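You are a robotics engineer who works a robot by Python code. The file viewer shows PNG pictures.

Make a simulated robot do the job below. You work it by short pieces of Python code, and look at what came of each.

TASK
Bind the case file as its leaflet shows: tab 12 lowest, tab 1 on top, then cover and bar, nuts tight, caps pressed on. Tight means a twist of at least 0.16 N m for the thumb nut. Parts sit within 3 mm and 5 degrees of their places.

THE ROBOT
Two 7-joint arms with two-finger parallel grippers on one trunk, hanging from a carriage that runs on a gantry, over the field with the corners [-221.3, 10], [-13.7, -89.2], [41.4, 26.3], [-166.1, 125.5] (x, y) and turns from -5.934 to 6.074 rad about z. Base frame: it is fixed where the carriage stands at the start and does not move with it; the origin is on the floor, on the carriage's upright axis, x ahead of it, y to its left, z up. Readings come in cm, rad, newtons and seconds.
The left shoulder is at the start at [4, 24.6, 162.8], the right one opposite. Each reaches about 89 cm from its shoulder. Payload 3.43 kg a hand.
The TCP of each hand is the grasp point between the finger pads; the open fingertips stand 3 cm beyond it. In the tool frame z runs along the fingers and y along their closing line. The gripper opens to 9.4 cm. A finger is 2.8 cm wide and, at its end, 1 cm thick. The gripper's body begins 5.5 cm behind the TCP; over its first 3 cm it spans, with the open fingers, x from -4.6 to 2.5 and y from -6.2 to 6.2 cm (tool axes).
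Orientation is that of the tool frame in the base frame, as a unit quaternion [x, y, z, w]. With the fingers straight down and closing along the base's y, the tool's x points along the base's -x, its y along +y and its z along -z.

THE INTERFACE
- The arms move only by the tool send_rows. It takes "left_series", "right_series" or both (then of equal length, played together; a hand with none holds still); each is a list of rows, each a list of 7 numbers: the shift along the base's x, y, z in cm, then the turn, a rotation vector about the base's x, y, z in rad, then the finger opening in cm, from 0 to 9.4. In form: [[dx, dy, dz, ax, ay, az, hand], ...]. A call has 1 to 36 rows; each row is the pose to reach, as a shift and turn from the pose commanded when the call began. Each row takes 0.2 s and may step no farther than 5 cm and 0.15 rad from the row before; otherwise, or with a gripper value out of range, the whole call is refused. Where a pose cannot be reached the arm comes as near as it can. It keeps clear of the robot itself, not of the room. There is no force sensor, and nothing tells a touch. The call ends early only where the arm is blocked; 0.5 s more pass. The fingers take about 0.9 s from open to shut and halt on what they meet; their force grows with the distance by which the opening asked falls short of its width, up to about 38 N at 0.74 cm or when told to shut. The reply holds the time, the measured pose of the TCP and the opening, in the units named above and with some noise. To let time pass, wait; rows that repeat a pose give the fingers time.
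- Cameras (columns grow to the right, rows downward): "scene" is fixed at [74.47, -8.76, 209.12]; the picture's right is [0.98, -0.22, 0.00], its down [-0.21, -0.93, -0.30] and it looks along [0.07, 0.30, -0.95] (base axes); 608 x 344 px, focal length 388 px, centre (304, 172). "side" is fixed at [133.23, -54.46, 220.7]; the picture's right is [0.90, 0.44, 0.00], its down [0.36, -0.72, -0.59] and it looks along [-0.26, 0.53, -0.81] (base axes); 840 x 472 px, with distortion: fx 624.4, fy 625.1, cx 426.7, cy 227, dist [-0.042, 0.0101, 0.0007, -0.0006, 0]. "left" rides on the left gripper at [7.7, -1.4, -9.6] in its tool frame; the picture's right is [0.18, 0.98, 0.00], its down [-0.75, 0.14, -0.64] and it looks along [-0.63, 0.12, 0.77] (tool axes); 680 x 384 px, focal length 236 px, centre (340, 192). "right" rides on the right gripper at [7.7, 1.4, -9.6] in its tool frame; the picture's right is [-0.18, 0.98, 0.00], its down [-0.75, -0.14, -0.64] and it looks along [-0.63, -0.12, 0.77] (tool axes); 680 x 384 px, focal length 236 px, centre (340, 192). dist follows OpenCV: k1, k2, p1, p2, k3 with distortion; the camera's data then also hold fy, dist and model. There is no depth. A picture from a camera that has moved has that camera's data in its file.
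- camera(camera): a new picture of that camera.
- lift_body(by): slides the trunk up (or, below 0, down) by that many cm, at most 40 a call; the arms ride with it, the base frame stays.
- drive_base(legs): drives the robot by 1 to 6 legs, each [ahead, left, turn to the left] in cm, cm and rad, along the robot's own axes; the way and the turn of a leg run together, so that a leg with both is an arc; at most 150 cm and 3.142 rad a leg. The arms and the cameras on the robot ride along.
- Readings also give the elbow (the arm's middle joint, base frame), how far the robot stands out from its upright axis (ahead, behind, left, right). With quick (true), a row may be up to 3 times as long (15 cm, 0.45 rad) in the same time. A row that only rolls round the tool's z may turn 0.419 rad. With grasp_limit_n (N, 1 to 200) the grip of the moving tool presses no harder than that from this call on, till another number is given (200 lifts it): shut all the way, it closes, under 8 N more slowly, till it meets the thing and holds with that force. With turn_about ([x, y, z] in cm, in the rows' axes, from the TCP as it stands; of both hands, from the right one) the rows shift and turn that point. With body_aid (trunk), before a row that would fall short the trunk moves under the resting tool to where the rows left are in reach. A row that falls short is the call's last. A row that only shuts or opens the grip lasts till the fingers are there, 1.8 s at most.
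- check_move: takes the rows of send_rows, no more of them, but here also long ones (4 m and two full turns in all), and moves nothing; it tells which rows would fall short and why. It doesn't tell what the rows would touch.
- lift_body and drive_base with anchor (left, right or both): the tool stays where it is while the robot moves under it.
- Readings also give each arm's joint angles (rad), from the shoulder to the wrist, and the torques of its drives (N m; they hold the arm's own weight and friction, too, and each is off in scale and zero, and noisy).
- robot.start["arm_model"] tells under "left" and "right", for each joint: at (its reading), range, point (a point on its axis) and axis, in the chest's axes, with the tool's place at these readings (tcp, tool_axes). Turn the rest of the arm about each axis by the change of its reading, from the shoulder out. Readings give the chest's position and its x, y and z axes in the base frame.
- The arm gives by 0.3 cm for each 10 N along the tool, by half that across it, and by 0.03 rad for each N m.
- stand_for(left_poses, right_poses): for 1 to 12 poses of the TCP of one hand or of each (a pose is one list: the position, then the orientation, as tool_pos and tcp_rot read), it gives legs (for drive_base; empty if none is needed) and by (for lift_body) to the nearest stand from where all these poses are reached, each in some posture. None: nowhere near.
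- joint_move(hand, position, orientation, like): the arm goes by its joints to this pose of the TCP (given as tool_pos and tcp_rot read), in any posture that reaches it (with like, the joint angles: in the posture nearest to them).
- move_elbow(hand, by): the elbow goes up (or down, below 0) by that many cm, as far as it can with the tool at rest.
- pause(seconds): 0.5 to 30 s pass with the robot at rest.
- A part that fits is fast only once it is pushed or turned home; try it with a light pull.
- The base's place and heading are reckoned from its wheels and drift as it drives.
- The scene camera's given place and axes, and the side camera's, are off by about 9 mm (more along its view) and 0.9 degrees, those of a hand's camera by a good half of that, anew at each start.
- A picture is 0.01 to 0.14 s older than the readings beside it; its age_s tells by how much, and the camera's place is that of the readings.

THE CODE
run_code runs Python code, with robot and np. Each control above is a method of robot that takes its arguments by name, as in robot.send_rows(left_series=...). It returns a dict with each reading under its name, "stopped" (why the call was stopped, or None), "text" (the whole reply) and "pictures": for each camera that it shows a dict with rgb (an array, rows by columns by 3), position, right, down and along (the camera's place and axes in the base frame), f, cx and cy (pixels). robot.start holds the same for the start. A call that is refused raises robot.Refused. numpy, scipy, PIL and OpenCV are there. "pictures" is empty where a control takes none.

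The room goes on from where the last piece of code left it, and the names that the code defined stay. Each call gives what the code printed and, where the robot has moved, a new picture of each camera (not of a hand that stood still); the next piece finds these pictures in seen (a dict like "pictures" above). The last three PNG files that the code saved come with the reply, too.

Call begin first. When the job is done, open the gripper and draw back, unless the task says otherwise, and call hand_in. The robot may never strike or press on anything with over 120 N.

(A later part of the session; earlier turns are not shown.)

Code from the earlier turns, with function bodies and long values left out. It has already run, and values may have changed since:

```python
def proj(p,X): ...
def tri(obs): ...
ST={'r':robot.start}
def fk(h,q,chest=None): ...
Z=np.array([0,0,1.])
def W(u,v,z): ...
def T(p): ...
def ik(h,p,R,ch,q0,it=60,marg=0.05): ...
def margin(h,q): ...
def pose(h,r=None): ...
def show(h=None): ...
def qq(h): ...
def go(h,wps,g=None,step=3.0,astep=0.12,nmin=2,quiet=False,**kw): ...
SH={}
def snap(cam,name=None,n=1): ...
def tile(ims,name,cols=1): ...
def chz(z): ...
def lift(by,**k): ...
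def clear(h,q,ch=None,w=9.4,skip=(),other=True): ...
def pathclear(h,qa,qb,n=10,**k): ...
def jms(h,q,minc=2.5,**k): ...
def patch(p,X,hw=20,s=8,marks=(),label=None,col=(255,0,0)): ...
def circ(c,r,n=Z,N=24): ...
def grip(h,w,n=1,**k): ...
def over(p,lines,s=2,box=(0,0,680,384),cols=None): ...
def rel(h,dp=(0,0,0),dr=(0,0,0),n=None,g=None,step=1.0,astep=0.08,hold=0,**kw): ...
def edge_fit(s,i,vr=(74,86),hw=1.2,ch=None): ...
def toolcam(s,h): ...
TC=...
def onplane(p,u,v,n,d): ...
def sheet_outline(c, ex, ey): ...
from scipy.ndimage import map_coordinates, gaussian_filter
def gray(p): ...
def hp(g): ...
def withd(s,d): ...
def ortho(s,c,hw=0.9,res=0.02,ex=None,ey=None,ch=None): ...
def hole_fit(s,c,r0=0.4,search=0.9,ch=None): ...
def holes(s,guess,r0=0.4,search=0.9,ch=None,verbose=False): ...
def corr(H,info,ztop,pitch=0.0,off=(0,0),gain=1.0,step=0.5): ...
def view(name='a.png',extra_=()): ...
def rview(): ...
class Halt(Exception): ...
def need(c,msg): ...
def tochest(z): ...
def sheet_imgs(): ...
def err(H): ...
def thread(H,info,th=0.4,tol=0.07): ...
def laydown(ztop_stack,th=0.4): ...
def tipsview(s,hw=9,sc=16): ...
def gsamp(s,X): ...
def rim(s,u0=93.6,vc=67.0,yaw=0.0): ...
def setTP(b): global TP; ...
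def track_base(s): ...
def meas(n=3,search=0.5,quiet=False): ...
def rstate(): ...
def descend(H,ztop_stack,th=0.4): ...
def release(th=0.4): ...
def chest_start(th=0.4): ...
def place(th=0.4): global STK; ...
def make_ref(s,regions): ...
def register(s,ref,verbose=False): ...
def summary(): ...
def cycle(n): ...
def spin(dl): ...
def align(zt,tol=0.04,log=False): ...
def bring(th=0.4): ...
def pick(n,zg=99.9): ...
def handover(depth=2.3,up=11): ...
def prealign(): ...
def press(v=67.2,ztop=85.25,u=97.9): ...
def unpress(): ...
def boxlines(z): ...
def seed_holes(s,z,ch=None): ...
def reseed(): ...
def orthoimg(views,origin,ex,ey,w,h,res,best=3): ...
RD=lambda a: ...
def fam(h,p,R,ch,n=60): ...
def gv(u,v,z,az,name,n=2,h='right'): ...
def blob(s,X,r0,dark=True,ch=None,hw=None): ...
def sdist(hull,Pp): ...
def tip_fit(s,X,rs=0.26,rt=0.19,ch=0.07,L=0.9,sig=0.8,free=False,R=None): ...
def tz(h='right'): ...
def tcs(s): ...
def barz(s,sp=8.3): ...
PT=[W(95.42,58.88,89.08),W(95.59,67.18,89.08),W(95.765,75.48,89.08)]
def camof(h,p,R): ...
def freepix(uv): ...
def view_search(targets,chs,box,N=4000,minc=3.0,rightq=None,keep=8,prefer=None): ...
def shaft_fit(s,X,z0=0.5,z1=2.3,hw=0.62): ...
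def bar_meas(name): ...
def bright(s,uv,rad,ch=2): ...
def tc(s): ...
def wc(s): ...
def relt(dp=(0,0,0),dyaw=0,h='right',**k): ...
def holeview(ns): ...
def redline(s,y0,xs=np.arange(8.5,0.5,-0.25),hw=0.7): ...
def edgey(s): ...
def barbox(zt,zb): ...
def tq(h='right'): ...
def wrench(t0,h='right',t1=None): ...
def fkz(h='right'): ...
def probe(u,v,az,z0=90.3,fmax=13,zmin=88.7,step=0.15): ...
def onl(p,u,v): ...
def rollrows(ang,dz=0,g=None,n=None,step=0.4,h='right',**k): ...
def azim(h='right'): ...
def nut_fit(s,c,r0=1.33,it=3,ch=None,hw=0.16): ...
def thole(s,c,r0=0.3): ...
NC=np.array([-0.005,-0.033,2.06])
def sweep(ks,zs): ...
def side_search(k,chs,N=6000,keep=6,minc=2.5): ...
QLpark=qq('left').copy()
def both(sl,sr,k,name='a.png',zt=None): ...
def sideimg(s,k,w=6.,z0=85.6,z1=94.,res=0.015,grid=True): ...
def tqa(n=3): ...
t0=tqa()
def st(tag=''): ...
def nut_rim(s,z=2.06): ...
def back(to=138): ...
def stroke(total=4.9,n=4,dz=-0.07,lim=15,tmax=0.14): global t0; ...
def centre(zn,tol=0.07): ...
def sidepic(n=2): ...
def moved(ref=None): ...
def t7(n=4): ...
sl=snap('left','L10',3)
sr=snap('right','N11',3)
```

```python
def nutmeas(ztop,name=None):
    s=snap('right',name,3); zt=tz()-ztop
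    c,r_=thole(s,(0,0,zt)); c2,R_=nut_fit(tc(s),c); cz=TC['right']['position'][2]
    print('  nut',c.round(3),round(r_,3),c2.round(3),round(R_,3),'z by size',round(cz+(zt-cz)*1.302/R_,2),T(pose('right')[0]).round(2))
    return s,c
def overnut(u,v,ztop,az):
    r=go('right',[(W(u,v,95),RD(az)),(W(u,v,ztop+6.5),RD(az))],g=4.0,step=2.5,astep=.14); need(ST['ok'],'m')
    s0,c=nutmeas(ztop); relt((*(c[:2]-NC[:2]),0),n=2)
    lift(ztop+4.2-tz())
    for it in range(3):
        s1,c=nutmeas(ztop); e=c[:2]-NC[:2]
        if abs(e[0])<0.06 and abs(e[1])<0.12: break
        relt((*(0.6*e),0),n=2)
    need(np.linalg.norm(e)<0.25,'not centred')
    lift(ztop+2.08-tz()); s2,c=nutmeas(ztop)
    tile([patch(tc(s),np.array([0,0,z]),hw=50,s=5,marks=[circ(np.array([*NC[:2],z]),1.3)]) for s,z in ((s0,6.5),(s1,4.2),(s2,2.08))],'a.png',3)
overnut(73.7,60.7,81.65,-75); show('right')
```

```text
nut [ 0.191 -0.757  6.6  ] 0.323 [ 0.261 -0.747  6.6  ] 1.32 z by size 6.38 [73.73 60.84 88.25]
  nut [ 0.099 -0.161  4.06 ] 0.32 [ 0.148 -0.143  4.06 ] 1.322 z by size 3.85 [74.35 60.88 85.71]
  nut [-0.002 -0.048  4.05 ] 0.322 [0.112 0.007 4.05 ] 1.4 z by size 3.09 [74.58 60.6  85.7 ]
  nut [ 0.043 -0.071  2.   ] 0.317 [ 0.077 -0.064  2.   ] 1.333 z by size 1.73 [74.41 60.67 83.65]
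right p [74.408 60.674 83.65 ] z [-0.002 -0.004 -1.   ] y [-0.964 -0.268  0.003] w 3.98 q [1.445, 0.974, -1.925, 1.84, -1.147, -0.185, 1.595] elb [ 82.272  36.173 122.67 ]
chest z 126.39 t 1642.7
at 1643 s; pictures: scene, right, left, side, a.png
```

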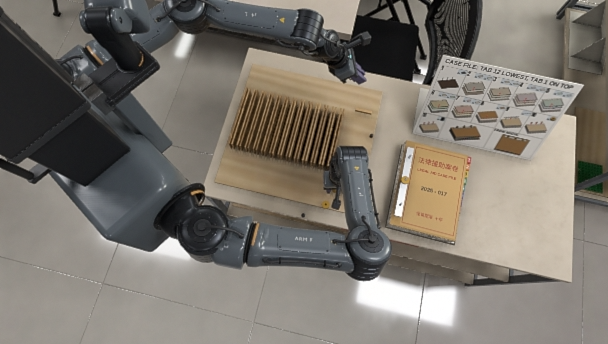

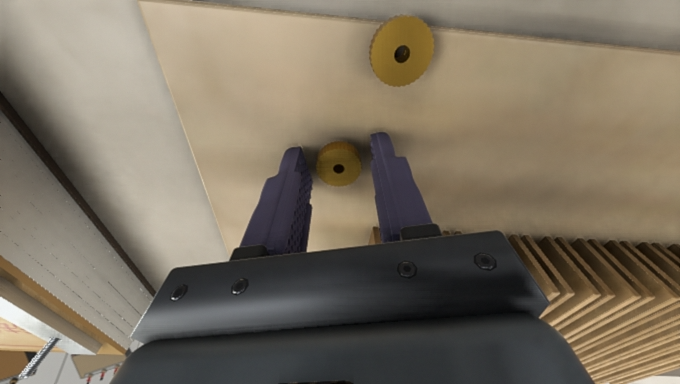

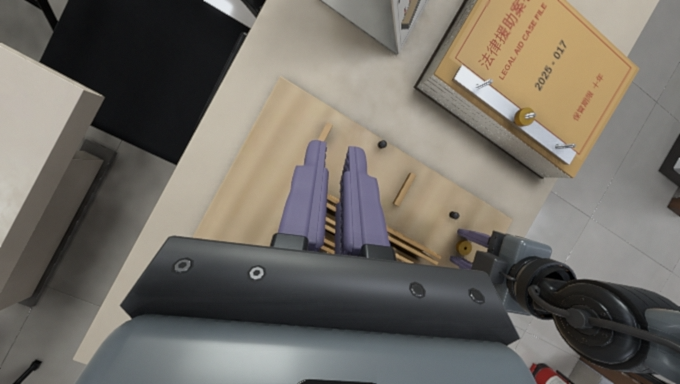

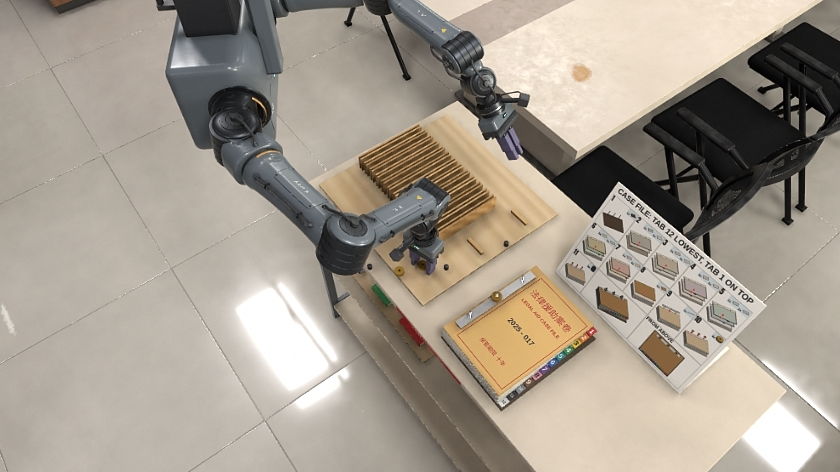

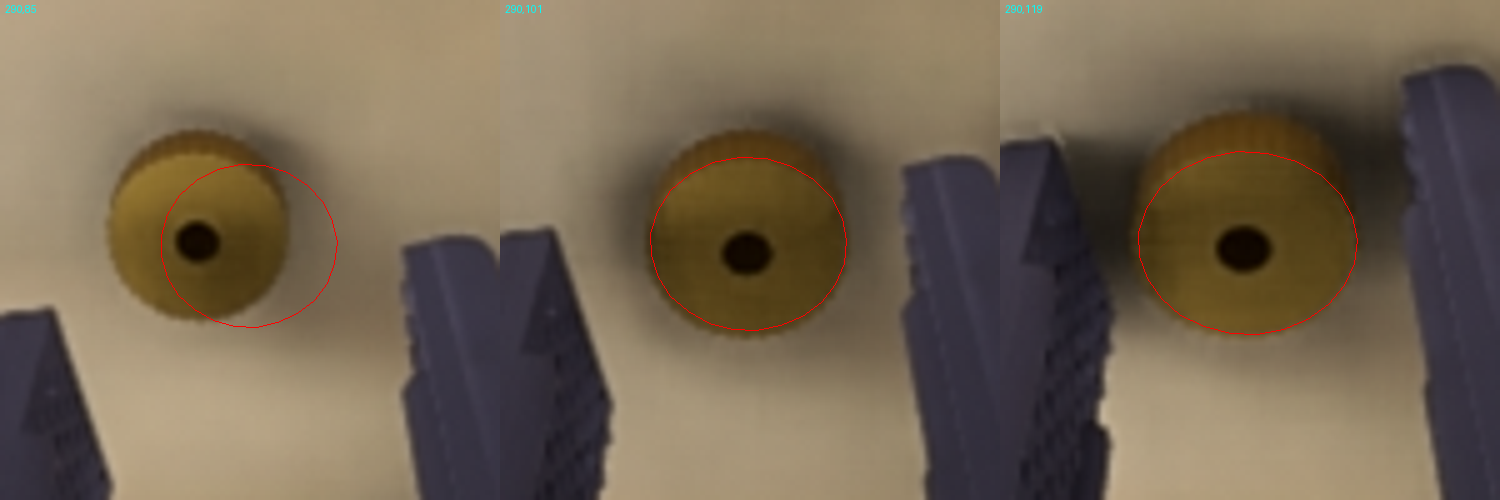

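```python
def ywidth(s,z=2.06):
    t=tc(s); c,_=thole(s,(0,0,z)); im=s['rgb'].astype(float); g=(im[...,0]-im[...,2])/(im.sum(2)+30); out=[]
    for dx in np.linspace(-.3,.1,9):
        ys=np.arange(-1.7,1.7,.005); uv=proj(t,np.c_[np.full_like(ys,c[0]+dx),c[1]+ys,np.full_like(ys,z)]); v=gaussian_filter(map_coordinates(g,[uv[:,1]-.5,uv[:,0]-.5],order=3),5); d=np.gradient(v)
        a=ys[np.where(ys<-1.0,d,-9).argmax()]; b=ys[np.where(ys>1.0,-d,-9).argmax()]; out.append(np.hypot((b-a)/2,dx))
    return np.median(out).round(3),np.std(out).round(3),c.round(3)
s=snap('right','NB2',3); print(ywidth(SH['N2']),ywidth(s))
obs=[]
for n in ['H2','P9','N11','N5','N7','NB2','H0','H5','K0','K1','K2']:
    s_=SH[n]; X=W(74.45,60.65,81.65); uv=proj(s_,X)
    if 15<uv[0]<665 and 10<uv[1]<235 and (X-s_['position'])@s_['along']>0:
        try: Y,r_=blob(s_,X,0.3,ch=0); print(n,T(Y).round(2),round(r_,2))
        except Exception: continue
        if .24<r_<.36: obs.append((s_,*proj(s_,Y)))
X,res_=tri(obs); print(T(X),res_)
```

```text
(np.float64(1.356), np.float64(0.026), array([-0.009, -0.11 ,  2.06 ])) (np.float64(1.328), np.float64(0.028), array([ 0.009, -0.074,  2.06 ]))
H2 [74.11 60.83 81.65] 0.3
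P9 [74.11 60.23 81.65] 0.28
N11 [73.96 60.71 81.65] 0.27
N5 [74.35 60.13 81.65] 0.31
NB2 [74.49 60.93 81.65] 0.32
K1 [74.03 60.24 81.65] 0.29
K2 [73.84 60.44 81.65] 0.28
[74.667 60.533 82.267] [0.06, 0.12, 0.17, 0.14, 0.15, 0.1, 0.07]
at 1643 s; pictures: scene, side
```

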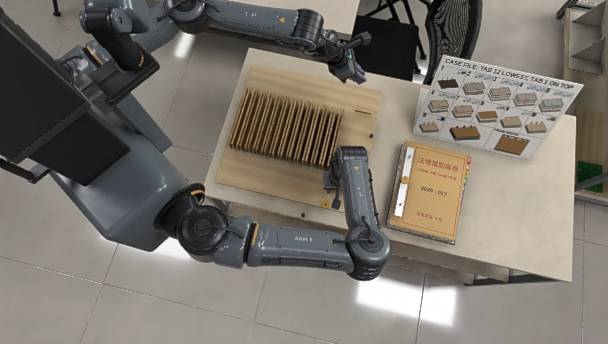

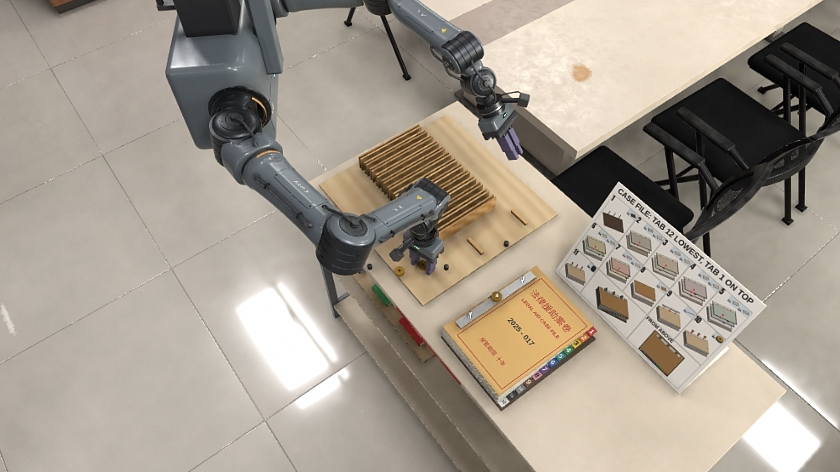

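```python
def touch(step=0.1,nmax=8,fmax=3.0):
    global t0
    t0=tqa(2); d=0; log=[]
    for i in range(nmax):
        lift(-step); d+=step; F,M=wrench(t0); log.append((d,F[2])); print('  ',round(d,2),'z',round(tz(),2),round(fkz(),2),'F',F.round(1))
        if F[2]>fmax: return d,F[2]
    return d,None
lift(0.3); d,f=touch(nmax=9,fmax=3.5); print(d,f)
```

```text
0.1 z 84.03 84.14 F [-0.1  0.1 -0.7]
   0.2 z 83.83 84.0 F [-0.1 -0.7  0.6]
   0.3 z 83.9 83.83 F [-0.2 -0.5  0.5]
   0.4 z 83.89 83.91 F [-0.9 -0.2  3.2]
   0.5 z 83.89 83.85 F [-0.8  1.   4.2]
0.5 4.150593518691147
at 1648 s; pictures: scene, side
```

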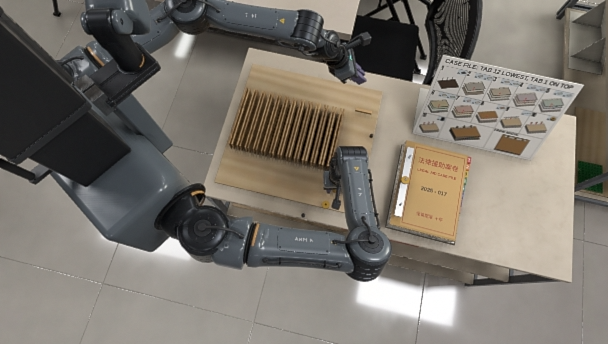

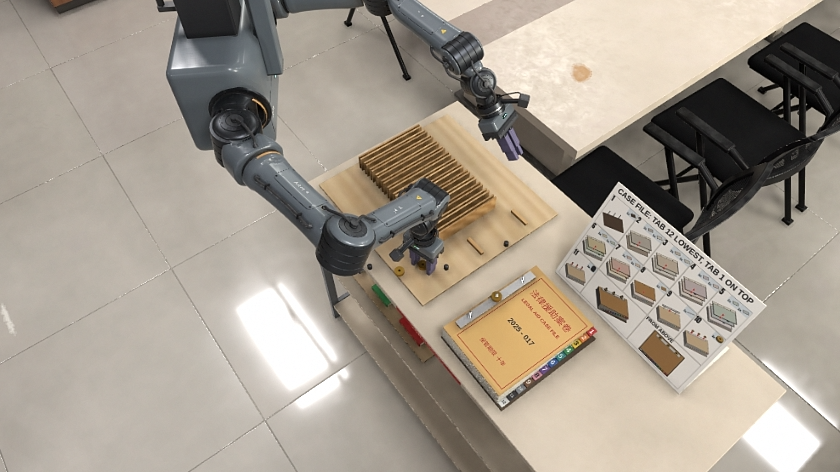

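```python
lift(0.55)
def nutc(z=2.06,name=None):
    s=snap('right',name,3); c,r_=thole(s,(0,0,z)); print('  nut',c.round(3),round(r_,3),T(pose('right')[0]).round(2)); return s,c
for it in range(4):
    s,c=nutc(); e=c[:2]-NC[:2]
    if abs(e[0])<0.05 and abs(e[1])<0.12: break
    relt((*(0.6*e),0),n=2)
grip('right',0,grasp_limit_n=15); s1,c=nutc(); print(ST['r']['right_width'])
lift(4); s2,c=nutc(name='NB4'); print(nut_fit(tc(s2),c))
tile([patch(tc(x),np.array([0,0,2.1]),hw=45,s=6,marks=[circ(NC,1.3),circ(NC,.3)]) for x in (s,s2,SH['N4'])],'a.png',3)
```

```text
nut [ 0.216 -0.015  2.06 ] 0.311 [74.42 60.7  84.21]
  nut [0.072 0.093 2.06 ] 0.309 [74.56 60.52 84.26]
  nut [-0.025 -0.106  2.06 ] 0.31 [74.44 60.5  84.23]
  nut [-0.013 -0.024  2.06 ] 0.308 [74.44 60.5  84.24]
2.51
  nut [-0.017 -0.028  2.06 ] 0.319 [74.39 60.53 88.22]
(array([0.205, 0.02 , 2.06 ]), np.float64(1.3964511449519892))
at 1655 s; pictures: scene, right, left, side, a.png
```

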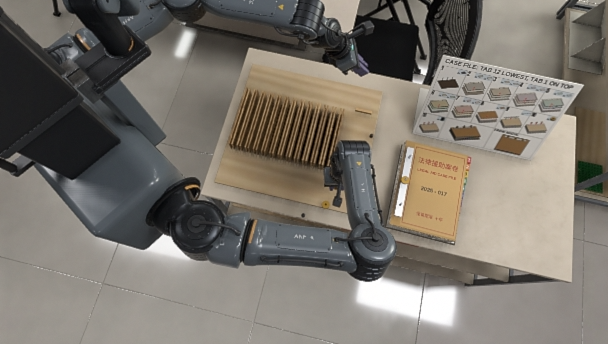

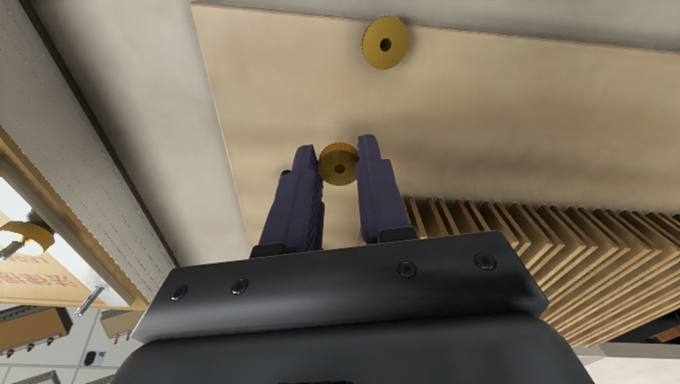

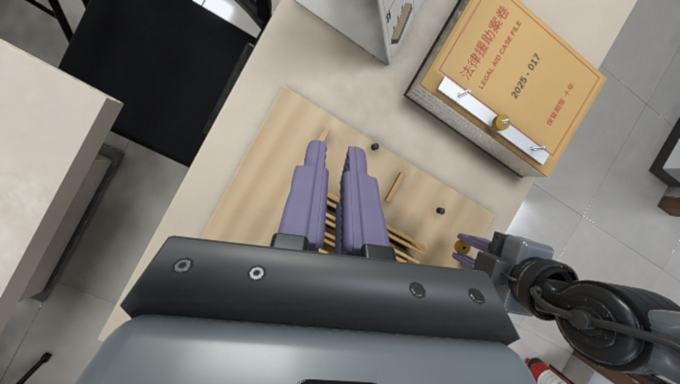

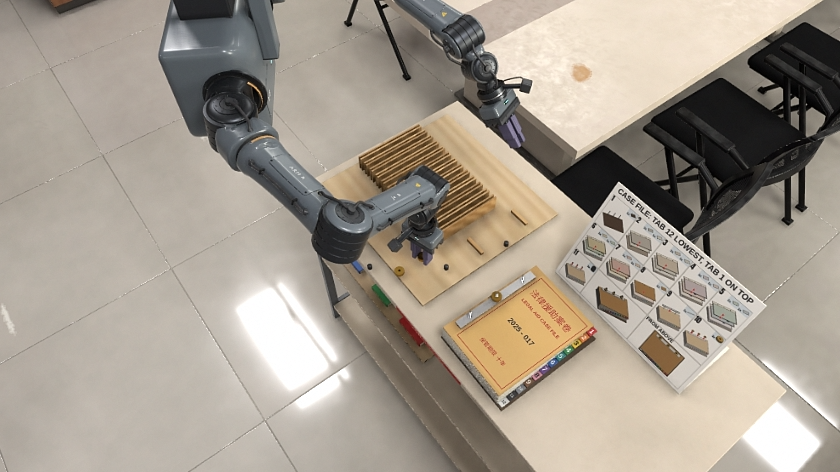

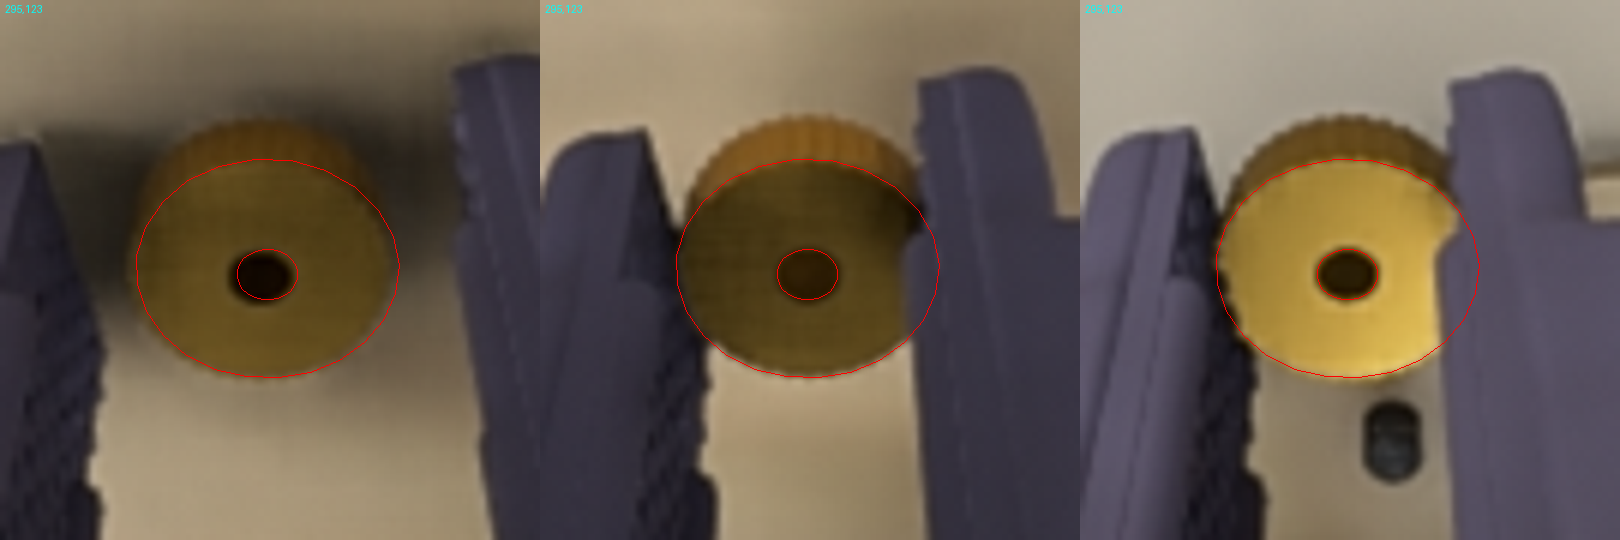

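```python
lift(95.2-tz())
r=go('right',(W(95.42,58.9,95.0),RD(0)),step=2.5,astep=.14); need(ST['ok'],'m')
c=ST['r']['chest position'][2]; lift(128.5-c,anchor='right'); rollrows(np.radians(135)); show('right')
c0=ST['r']['chest position'][2]
res=side_search(0,[c0,c0-4.8],N=50000,keep=8,minc=3)
```

```text
right p [95.267 58.89  95.08 ] z [-0.    -0.002 -1.   ] y [ 0.714  0.7   -0.002] w 2.51 q [1.812, 1.0, -2.225, 1.321, -1.162, 0.234, -2.562] elb [ 82.647  35.177 131.96 ]
chest z 128.92 t 1662.3
354
0 C [70.6 72.9 98.9] tcp [ 82.5  72.9 103.4] d 30.3 el 20 [ 0.89 -0.25 -1.36  1.12  0.19 -0.6   0.24] 4.9 [77. 56.] (3.8, 'other')
1 C [72.4 77.4 98.2] tcp [ 84.   75.1 102.9] d 31.0 el 18 [ 0.95 -0.24 -1.38  0.98  0.13 -0.37  0.19] 5.6 [ 78. 101.] (5.3, 'other')
2 C [72.1 75.4 99.9] tcp [ 83.5  72.7 104.7] d 30.8 el 22 [ 1.03 -0.21 -1.49  1.09  0.1  -0.43  0.36] 3.8 [92. 55.] (3.8, 'other')
3 C [72.4 75.  98.1] tcp [ 84.   72.2 102.6] d 29.7 el 19 [ 0.87 -0.26 -1.2   1.02 -0.08 -0.36  0.15] 3.4 [140.  55.] (2.7, 'other')
4 C [ 74.3  80.3 101.2] tcp [ 80.9  71.1 107. ] d 32.6 el 23 [ 0.8  -0.18 -1.15  0.99 -0.06  0.35 -0.55] 4.2 [66. 57.] (3.1, 'other')
5 C [ 73.4  79.6 100. ] tcp [ 83.5  74.3 105.5] d 32.3 el 21 [ 1.09 -0.19 -1.68  0.99  0.35 -0.19  0.23] 4.8 [ 66. 105.] (4.8, 'other')
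6 C [ 72.9  80.9 100.3] tcp [ 82.9  75.7 106.1] d 33.6 el 20 [ 0.84 -0.2  -1.07  1.03 -0.12 -0.09 -0.15] 6.1 [75. 53.] (3.7, 'other')
7 C [ 72.2  79.4 100.1] tcp [ 82.2  74.  105.9] d 33.1 el 20 [ 1.27 -0.15 -1.91  1.08  0.37 -0.24  0.61] 5.3 [87. 56.] (5.3, 'other')
at 1662 s; pictures: scene, right, left, side
```

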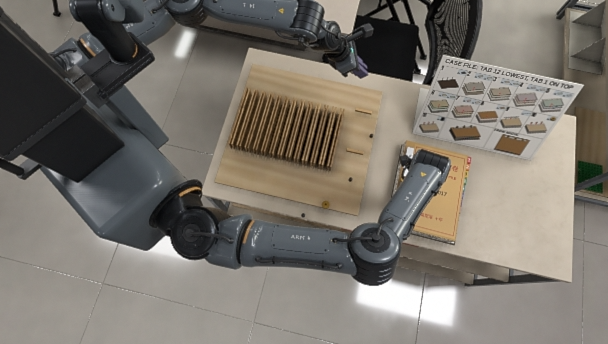

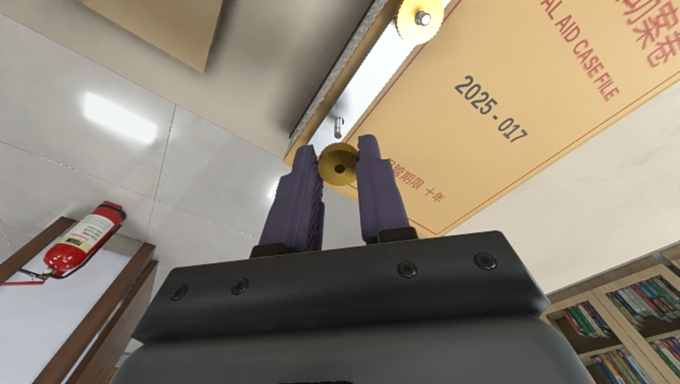

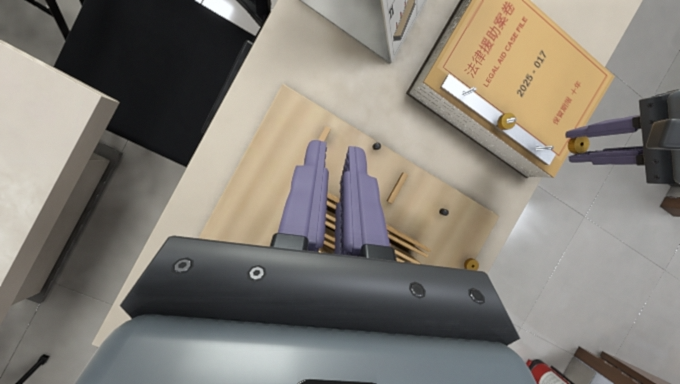

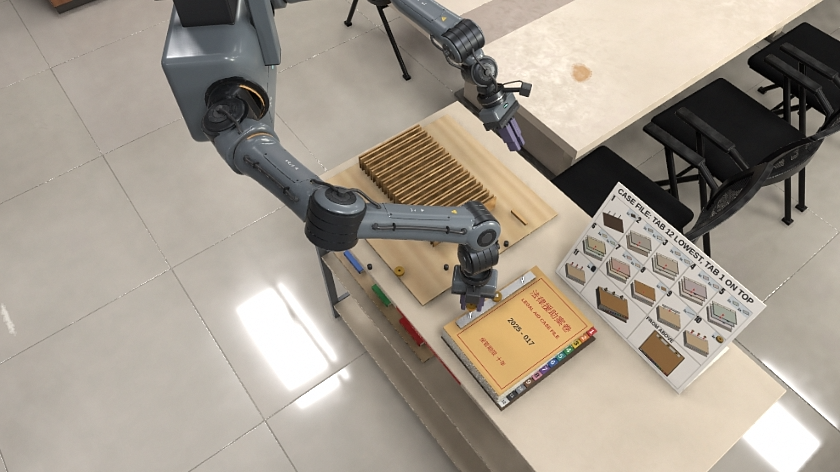

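```python
QLside0=res[1][1].copy()
rollrows(np.radians(50-135))
ok=jms('left',QLside0,minc=3,w=1.2); need(ok,'left'); show('left'); show('right')
def look2(k,z1=95,tag=''):
    sl=snap('left','Lx',3); sr=snap('right','Nx',3); zt=tz()-89.0
    b=patch(tc(sr),np.array([0,0,5.0]),hw=26,s=12,marks=[circ(np.r_[NC[:2],zt],.2),circ(np.r_[NC[:2],zt+.07],.265)])
    a=sideimg(sl,k,w=5,z0=z1-7,z1=z1,res=.011); print('e',T(ST['e']).round(2),'tool x',T(pose('right')[1][:,0]).round(2),T(pose('right')[0]).round(2)); return [a,b]
tile(look2(0),'a.png',2)
```

```text
left p [ 83.97   75.073 102.09 ] z [ 0.958  0.197 -0.208] y [-0.016  0.762  0.648] w 1.17 q [0.948, -0.243, -1.384, 0.988, 0.126, -0.375, 0.188] elb [ 29.904  74.236 109.92 ]
chest z 127.88 t 1666.0
right p [95.396 58.808 95.05 ] z [-0.003  0.    -1.   ] y [ 0.765 -0.644 -0.002] w 2.51 q [1.728, 1.04, -2.04, 1.307, -1.269, 0.164, -1.141] elb [ 82.905  34.17  129.63 ]
chest z 127.88 t 1666.0
e [-0.61 -0.79  0.  ] tool x [ 0.64  0.76 -0.  ] [95.39 58.82 95.05]
at 1667 s; pictures: scene, right, left, side, a.png
```

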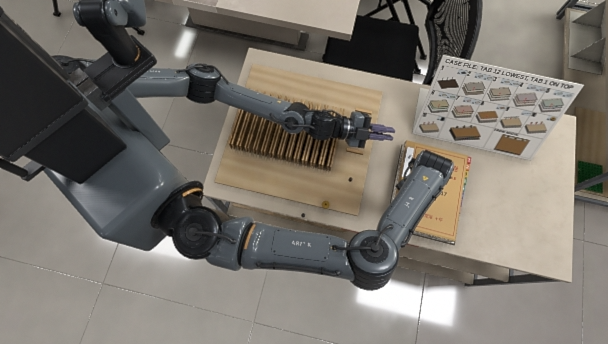

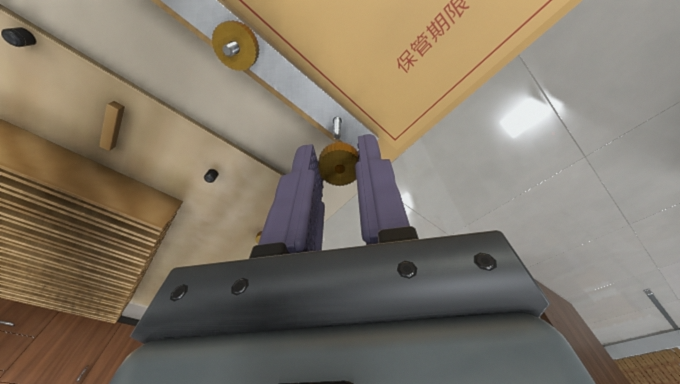

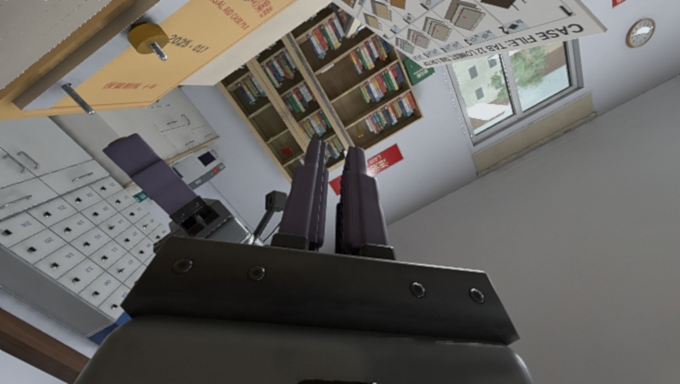

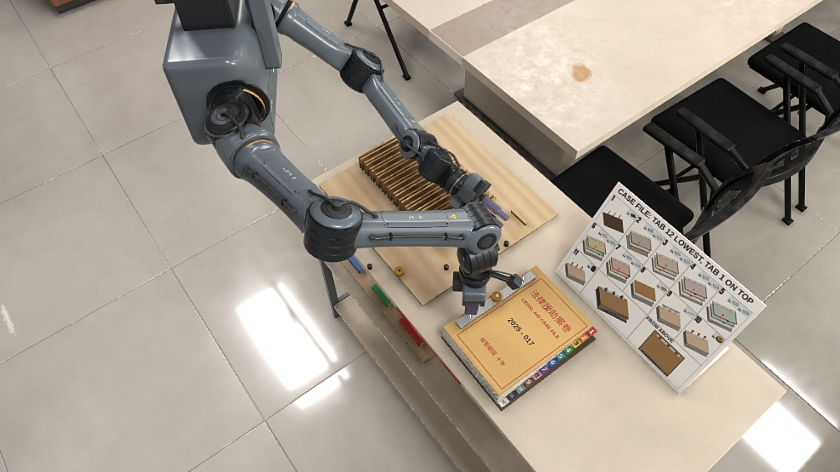

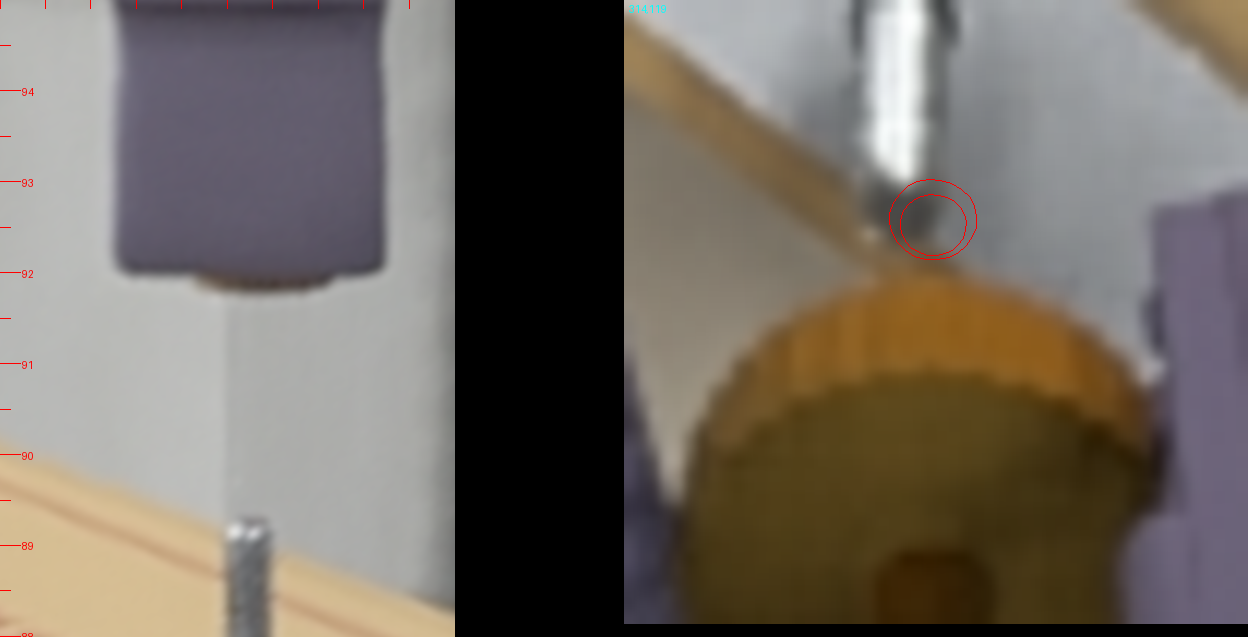

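```python
relt((0.11,-0.14,0),n=2)
tile(look2(0),'a.png',2)
```

```text
e [-0.61 -0.79  0.  ] tool x [ 0.64  0.76 -0.  ] [95.55 58.97 94.98]
at 1669 s; pictures: scene, side, a.png
```

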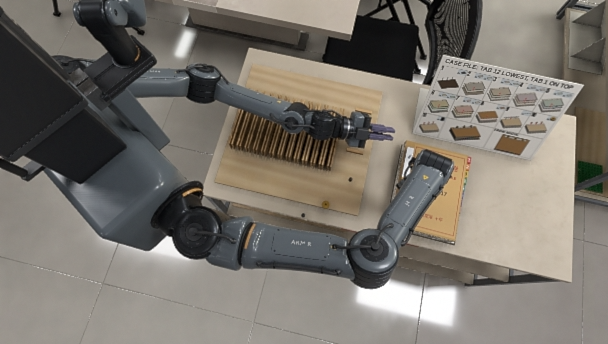

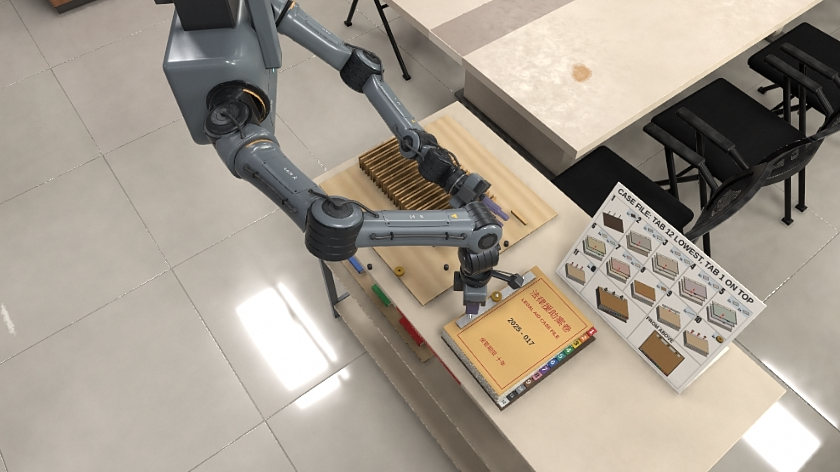

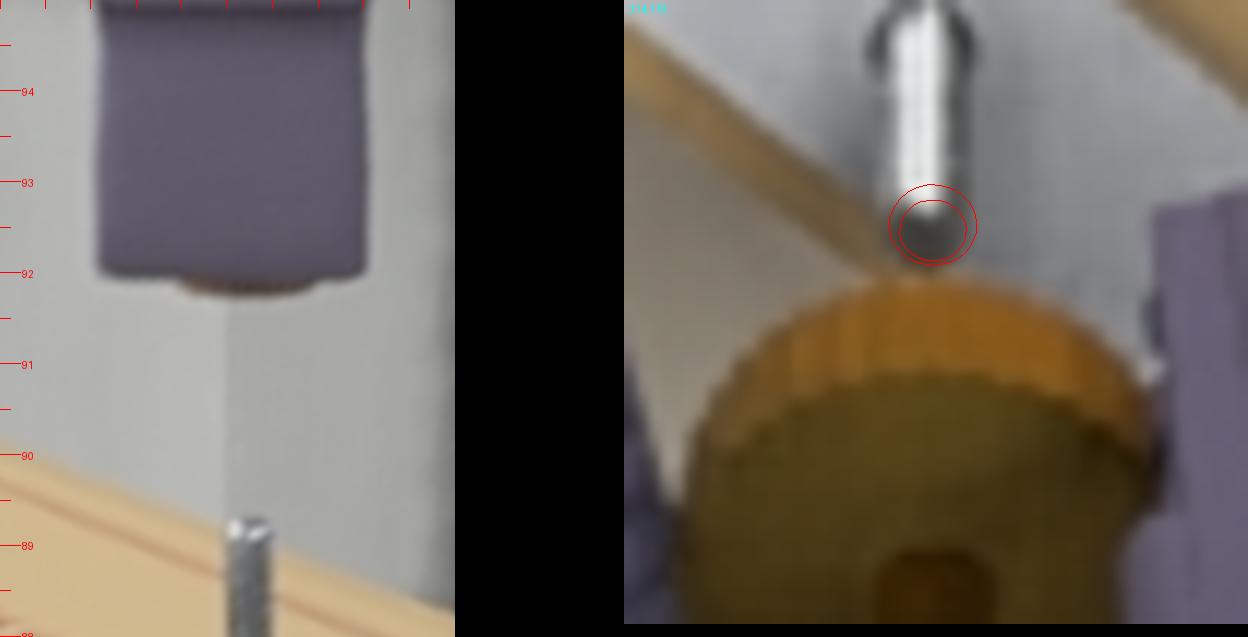

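```python
print(clear('left',qq('left'),chz(ST['r']['chest position'][2]-5),w=1.2,other=False))
lift(-2.1); a=look2(0,z1=93)[0]
d,f=touch(step=0.17,nmax=6,fmax=3.5); need(f is None,'early contact')
d,f=touch(step=0.3,nmax=3,fmax=3.5); need(f is None,'early contact')
d,f=touch(step=0.12,nmax=10,fmax=3.5); print(d,f)
b=look2(0,z1=92)[0]
tile([a,b,patch(tc(SH['Nx']),np.array([0,0,2.5]),hw=38,s=8,marks=[circ(NC,.3),circ(NC,1.3)])],'a.png',3)
```

```text
(2.0, 'rack')
e [-0.62 -0.79  0.  ] tool x [ 0.64  0.76 -0.  ] [95.45 58.9  93.06]
   0.17 z 92.77 92.64 F [-0.4 -0.5  0.1]
   0.34 z 92.61 92.62 F [-1.  -0.8  0.7]
   0.51 z 92.33 92.39 F [ 0.3  0.5 -0.1]
   0.68 z 92.33 92.33 F [-0.1 -0.   0.8]
   0.85 z 92.08 92.21 F [0.1 0.7 0. ]
   1.02 z 91.83 91.87 F [ 0.  -0.3  1. ]
   0.3 z 91.79 91.6 F [-0.9 -0.9  0.8]
   0.6 z 91.29 91.4 F [-1.3 -1.2  1.1]
   0.9 z 91.05 91.09 F [ 1.1  0.7 -0.7]
   0.12 z 90.99 90.97 F [-0.3 -0.5  0.8]
   0.24 z 90.78 90.79 F [-0.  -0.8  0.8]
   0.36 z 90.58 90.71 F [-0.8 -1.1  1. ]
   0.48 z 90.56 90.56 F [-0.4 -1.   0.9]
   0.6 z 90.31 90.26 F [-0.8 -1.1 -1.8]
   0.72 z 90.3 90.2 F [-1.8 -0.9  1.4]
   0.84 z 90.3 90.28 F [-3.2 -1.9  4.5]
0.84 4.463876924004479
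e [-0.62 -0.79  0.  ] tool x [ 0.64  0.76 -0.  ] [95.54 59.04 90.3 ]
at 1685 s; pictures: scene, right, left, side, a.png
```

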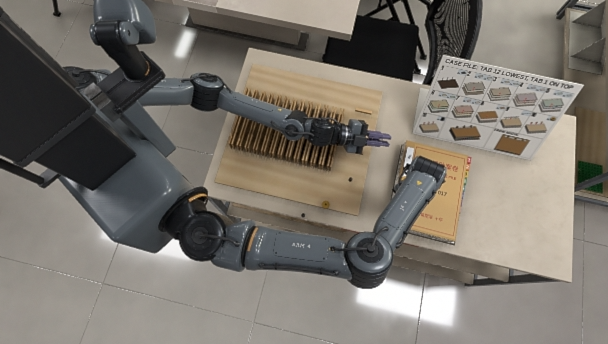

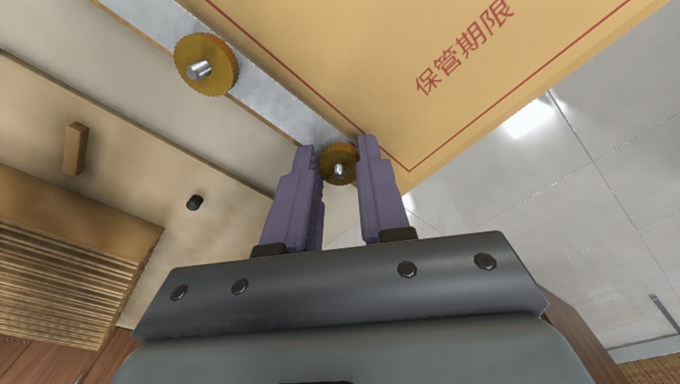

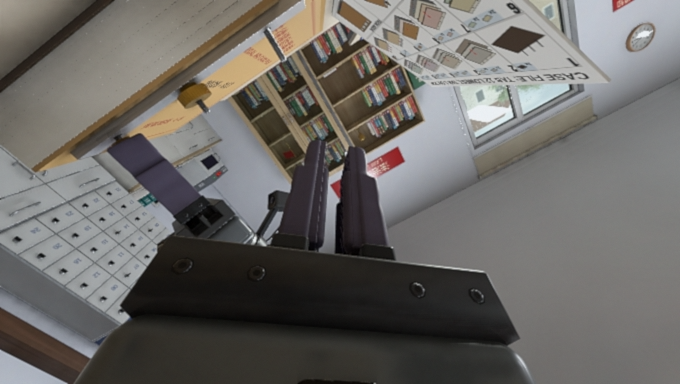

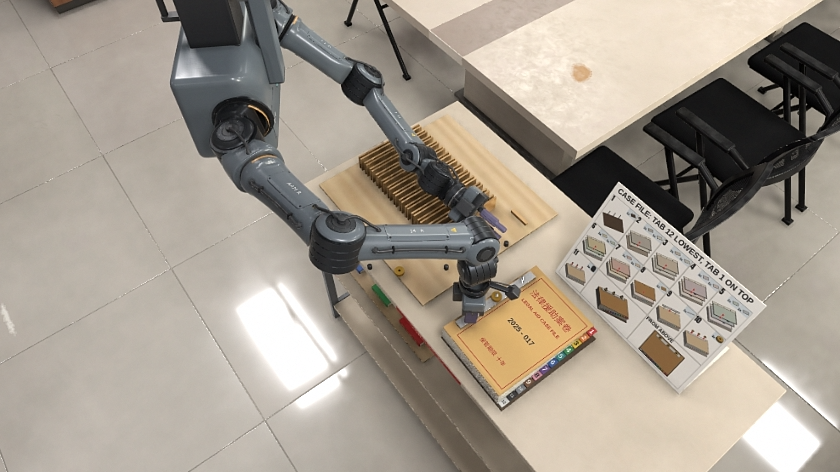

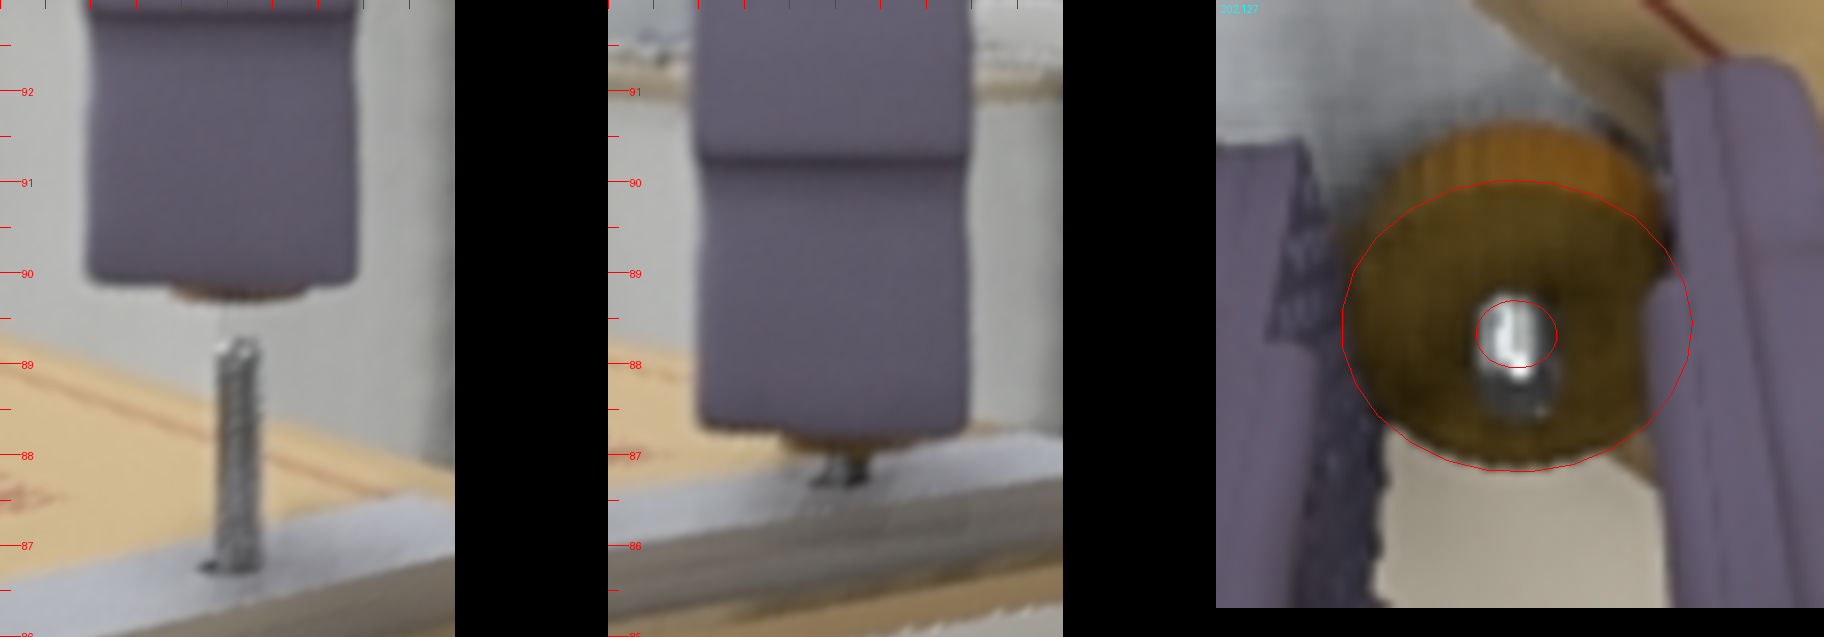

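```python
rel('left',(0,0,1.5),n=2); SREF=sidepic(3)
def rundown(k,first,zn,nmax=5):
    tot=0
    for i in range(3):
        rollrows(-first/3,step=0.31); st(i); need(ST['ok'],'roll')
    tot+=first
    for j in range(nmax):
        back(); zn-=0.075 if j else first/6.28*0.1
        e=tz()-2.06-zn; print('stroke',j,'turns so far',round(tot/6.283,2),'dz',round(e,2),moved())
        centre(zn,tol=0.1)
        tight=stroke(dz=-0.075); tot+=4.9
        if tight: return True
    return False
tight=rundown(0,np.radians(190),90.3-2.06,nmax=5); print(tight)
tile([look2(0,z1=92)[0],patch(tc(SH['Nx']),np.array([0,0,2.5]),hw=38,s=8,marks=[circ(NC,.3),circ(NC,1.3)])],'a.png',2)
```

```text
0 az -14 p [95.6  58.97 90.09] fkz 90.08 F [ 0.4 -2.   1.7] t7 0.04 q7 -0.04 w 2.46 ch 122.89
1 az -77 p [95.37 58.7  90.05] fkz 90.11 F [-0.8 -3.   0.8] t7 -0.01 q7 1.05 w 2.32 ch 123.27
2 az -140 p [95.17 58.89 90.1 ] fkz 90.09 F [-5.6 -5.1  3.2] t7 0.02 q7 2.17 w 2.32 ch 123.24
stroke 0 turns so far 0.53 dz -0.1 [[0.0, 0.0, 0.99], [0.0, 0.0, 1.0], [0.0, 0.0, 0.98]]
  centre [ 0.11 -0.1 ] 1.277 [95.34 59.04 90.16]
  centre [ 0.01 -0.03] 1.269 [95.32 58.92 90.19]
shut az 138 p [95.31 58.9  90.18] fkz 90.26 F [-0.5  0.1  1.4] t7 0.03 q7 -2.61 w 2.46 ch 123.44
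0 az 67 p [95.34 58.76 90.16] fkz 90.17 F [ 0.4 -0.1  0.6] t7 0.05 q7 -1.44 w 2.34 ch 123.44
1 az -3 p [95.31 58.8  90.14] fkz 90.13 F [ 1.   1.2 -3.3] t7 -0.02 q7 -0.25 w 2.34 ch 123.44
2 az -73 p [95.35 58.82 90.12] fkz 90.13 F [ 4.4  4.8 -2.6] t7 -0.01 q7 0.97 w 2.34 ch 123.45
3 az -143 p [95.28 58.98 89.96] fkz 90.01 F [ 4.2  4.8 -1.8] t7 0.05 q7 2.2 w 2.34 ch 123.15
stroke 1 turns so far 1.31 dz -0.14 [[0.0, 0.0, 0.99], [0.0, 0.0, 0.99], [0.03, 0.04, 0.98]]
  centre [0.15 0.04] 1.267 [95.34 58.97 90.04]
  centre [-0.06 -0.06] 1.288 [95.27 59.15 90.18]
shut az 138 p [95.21 58.92 90.17] fkz 90.19 F [ 0.3 -2.7  1.3] t7 0.02 q7 -2.61 w 2.49 ch 123.01
0 az 68 p [95.38 59.05 90.14] fkz 90.08 F [ 4.8  4.  -2.1] t7 0.04 q7 -1.44 w 2.35 ch 123.0
1 az -2 p [95.66 59.   90.14] fkz 90.11 F [ 5.  -0.   0.1] t7 0.04 q7 -0.24 w 2.33 ch 122.96
2 az -73 p [95.44 58.76 89.96] fkz 90.06 F [ 3.3 -2.3  1. ] t7 -0.01 q7 0.96 w 2.37 ch 124.32
3 az -143 p [95.18 58.88 89.96] fkz 90.06 F [ 1.7  0.1 -1.7] t7 0.01 q7 2.18 w 2.35 ch 124.34
stroke 2 turns so far 2.09 dz -0.04 [[0.0, 0.0, 0.98], [0.03, 0.04, 0.99], [-0.04, 0.03, 0.97]]
  centre [-0.04 -0.06] 1.274 [95.28 59.06 90.07]
shut az 138 p [95.17 58.95 89.98] fkz 90.02 F [-1.5 -0.7  1.3] t7 0.0 q7 -2.61 w 2.49 ch 124.08
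0 az 68 p [95.27 59.08 89.95] fkz 90.03 F [ 2.4  2.5 -1.3] t7 -0.02 q7 -1.44 w 2.46 ch 124.26
1 az -2 p [95.44 58.99 89.99] fkz 89.9 F [ 4.4  2.6 -1.8] t7 0.05 q7 -0.27 w 2.46 ch 124.25
2 az -73 p [95.29 58.97 90.05] fkz 90.09 F [ 4.3  4.8 -2.9] t7 0.02 q7 0.96 w 2.36 ch 124.45
3 az -143 p [95.33 58.95 90.03] fkz 90.03 F [ 4.2  2.1 -2.2] t7 0.04 q7 2.18 w 2.34 ch 124.15
stroke 3 turns so far 2.87 dz -0.07 [[0.0, 0.0, 0.98], [0.03, 0.04, 0.99], [-0.01, 0.07, 0.98]]
  centre [-0.05 -0.1 ] 1.274 [95.34 59.1  89.93]
  centre [0.08 0.09] 1.271 [95.21 59.04 89.92]
  centre [-0.01 -0.07] 1.277 [95.23 59.15 89.91]
shut az 138 p [95.31 59.01 89.76] fkz 90.01 F [ 0.8  0.4 -0.5] t7 0.0 q7 -2.6 w 2.46 ch 124.19
0 az 68 p [95.3  59.16 89.89] fkz 89.97 F [ 5.3  3.7 -8. ] t7 0.01 q7 -1.44 w 2.45 ch 124.13
1 az -3 p [95.29 58.99 90.  ] fkz 89.9 F [ 4.2  2.7 -1.6] t7 -0.02 q7 -0.26 w 2.37 ch 124.52
2 az -73 p [95.27 58.96 89.98] fkz 89.99 F [1.1 1.  1.5] t7 0.04 q7 0.97 w 2.37 ch 124.39
3 az -143 p [95.23 58.87 89.94] fkz 90.01 F [ 2.6 -0.3 -1.1] t7 0.0 q7 2.19 w 2.37 ch 124.36
stroke 4 turns so far 3.65 dz -0.01 [[-0.03, 0.03, 0.98], [0.03, 0.04, 0.99], [-0.01, 0.07, 0.98]]
  centre [-0.02  0.02] 1.301 [95.26 59.09 89.94]
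shut az 138 p [95.27 59.1  89.93] fkz 89.98 F [-0.6 -0.2  0.2] t7 0.0 q7 -2.6 w 2.49 ch 124.08
0 az 68 p [95.34 59.14 89.77] fkz 89.84 F [ 2.   1.9 -0.9] t7 -0.01 q7 -1.44 w 2.48 ch 124.18
1 az -2 p [95.31 59.   89.78] fkz 89.83 F [ 4.4  3.6 -1.6] t7 -0.06 q7 -0.27 w 2.36 ch 124.17
2 az -73 p [95.24 59.11 89.8 ] fkz 89.8 F [ 2.   3.5 -1.4] t7 0.06 q7 0.96 w 2.5 ch 124.15
3 az -143 p [95.37 59.1  89.68] fkz 89.66 F [2.8 4.6 6.6] t7 0.05 q7 2.17 w 2.35 ch 124.67
False
e [-0.62 -0.79  0.  ] tool x [-0.8  -0.61 -0.  ] [95.36 59.1  89.69]
at 1760 s; pictures: scene, right, left, side, a.png
```

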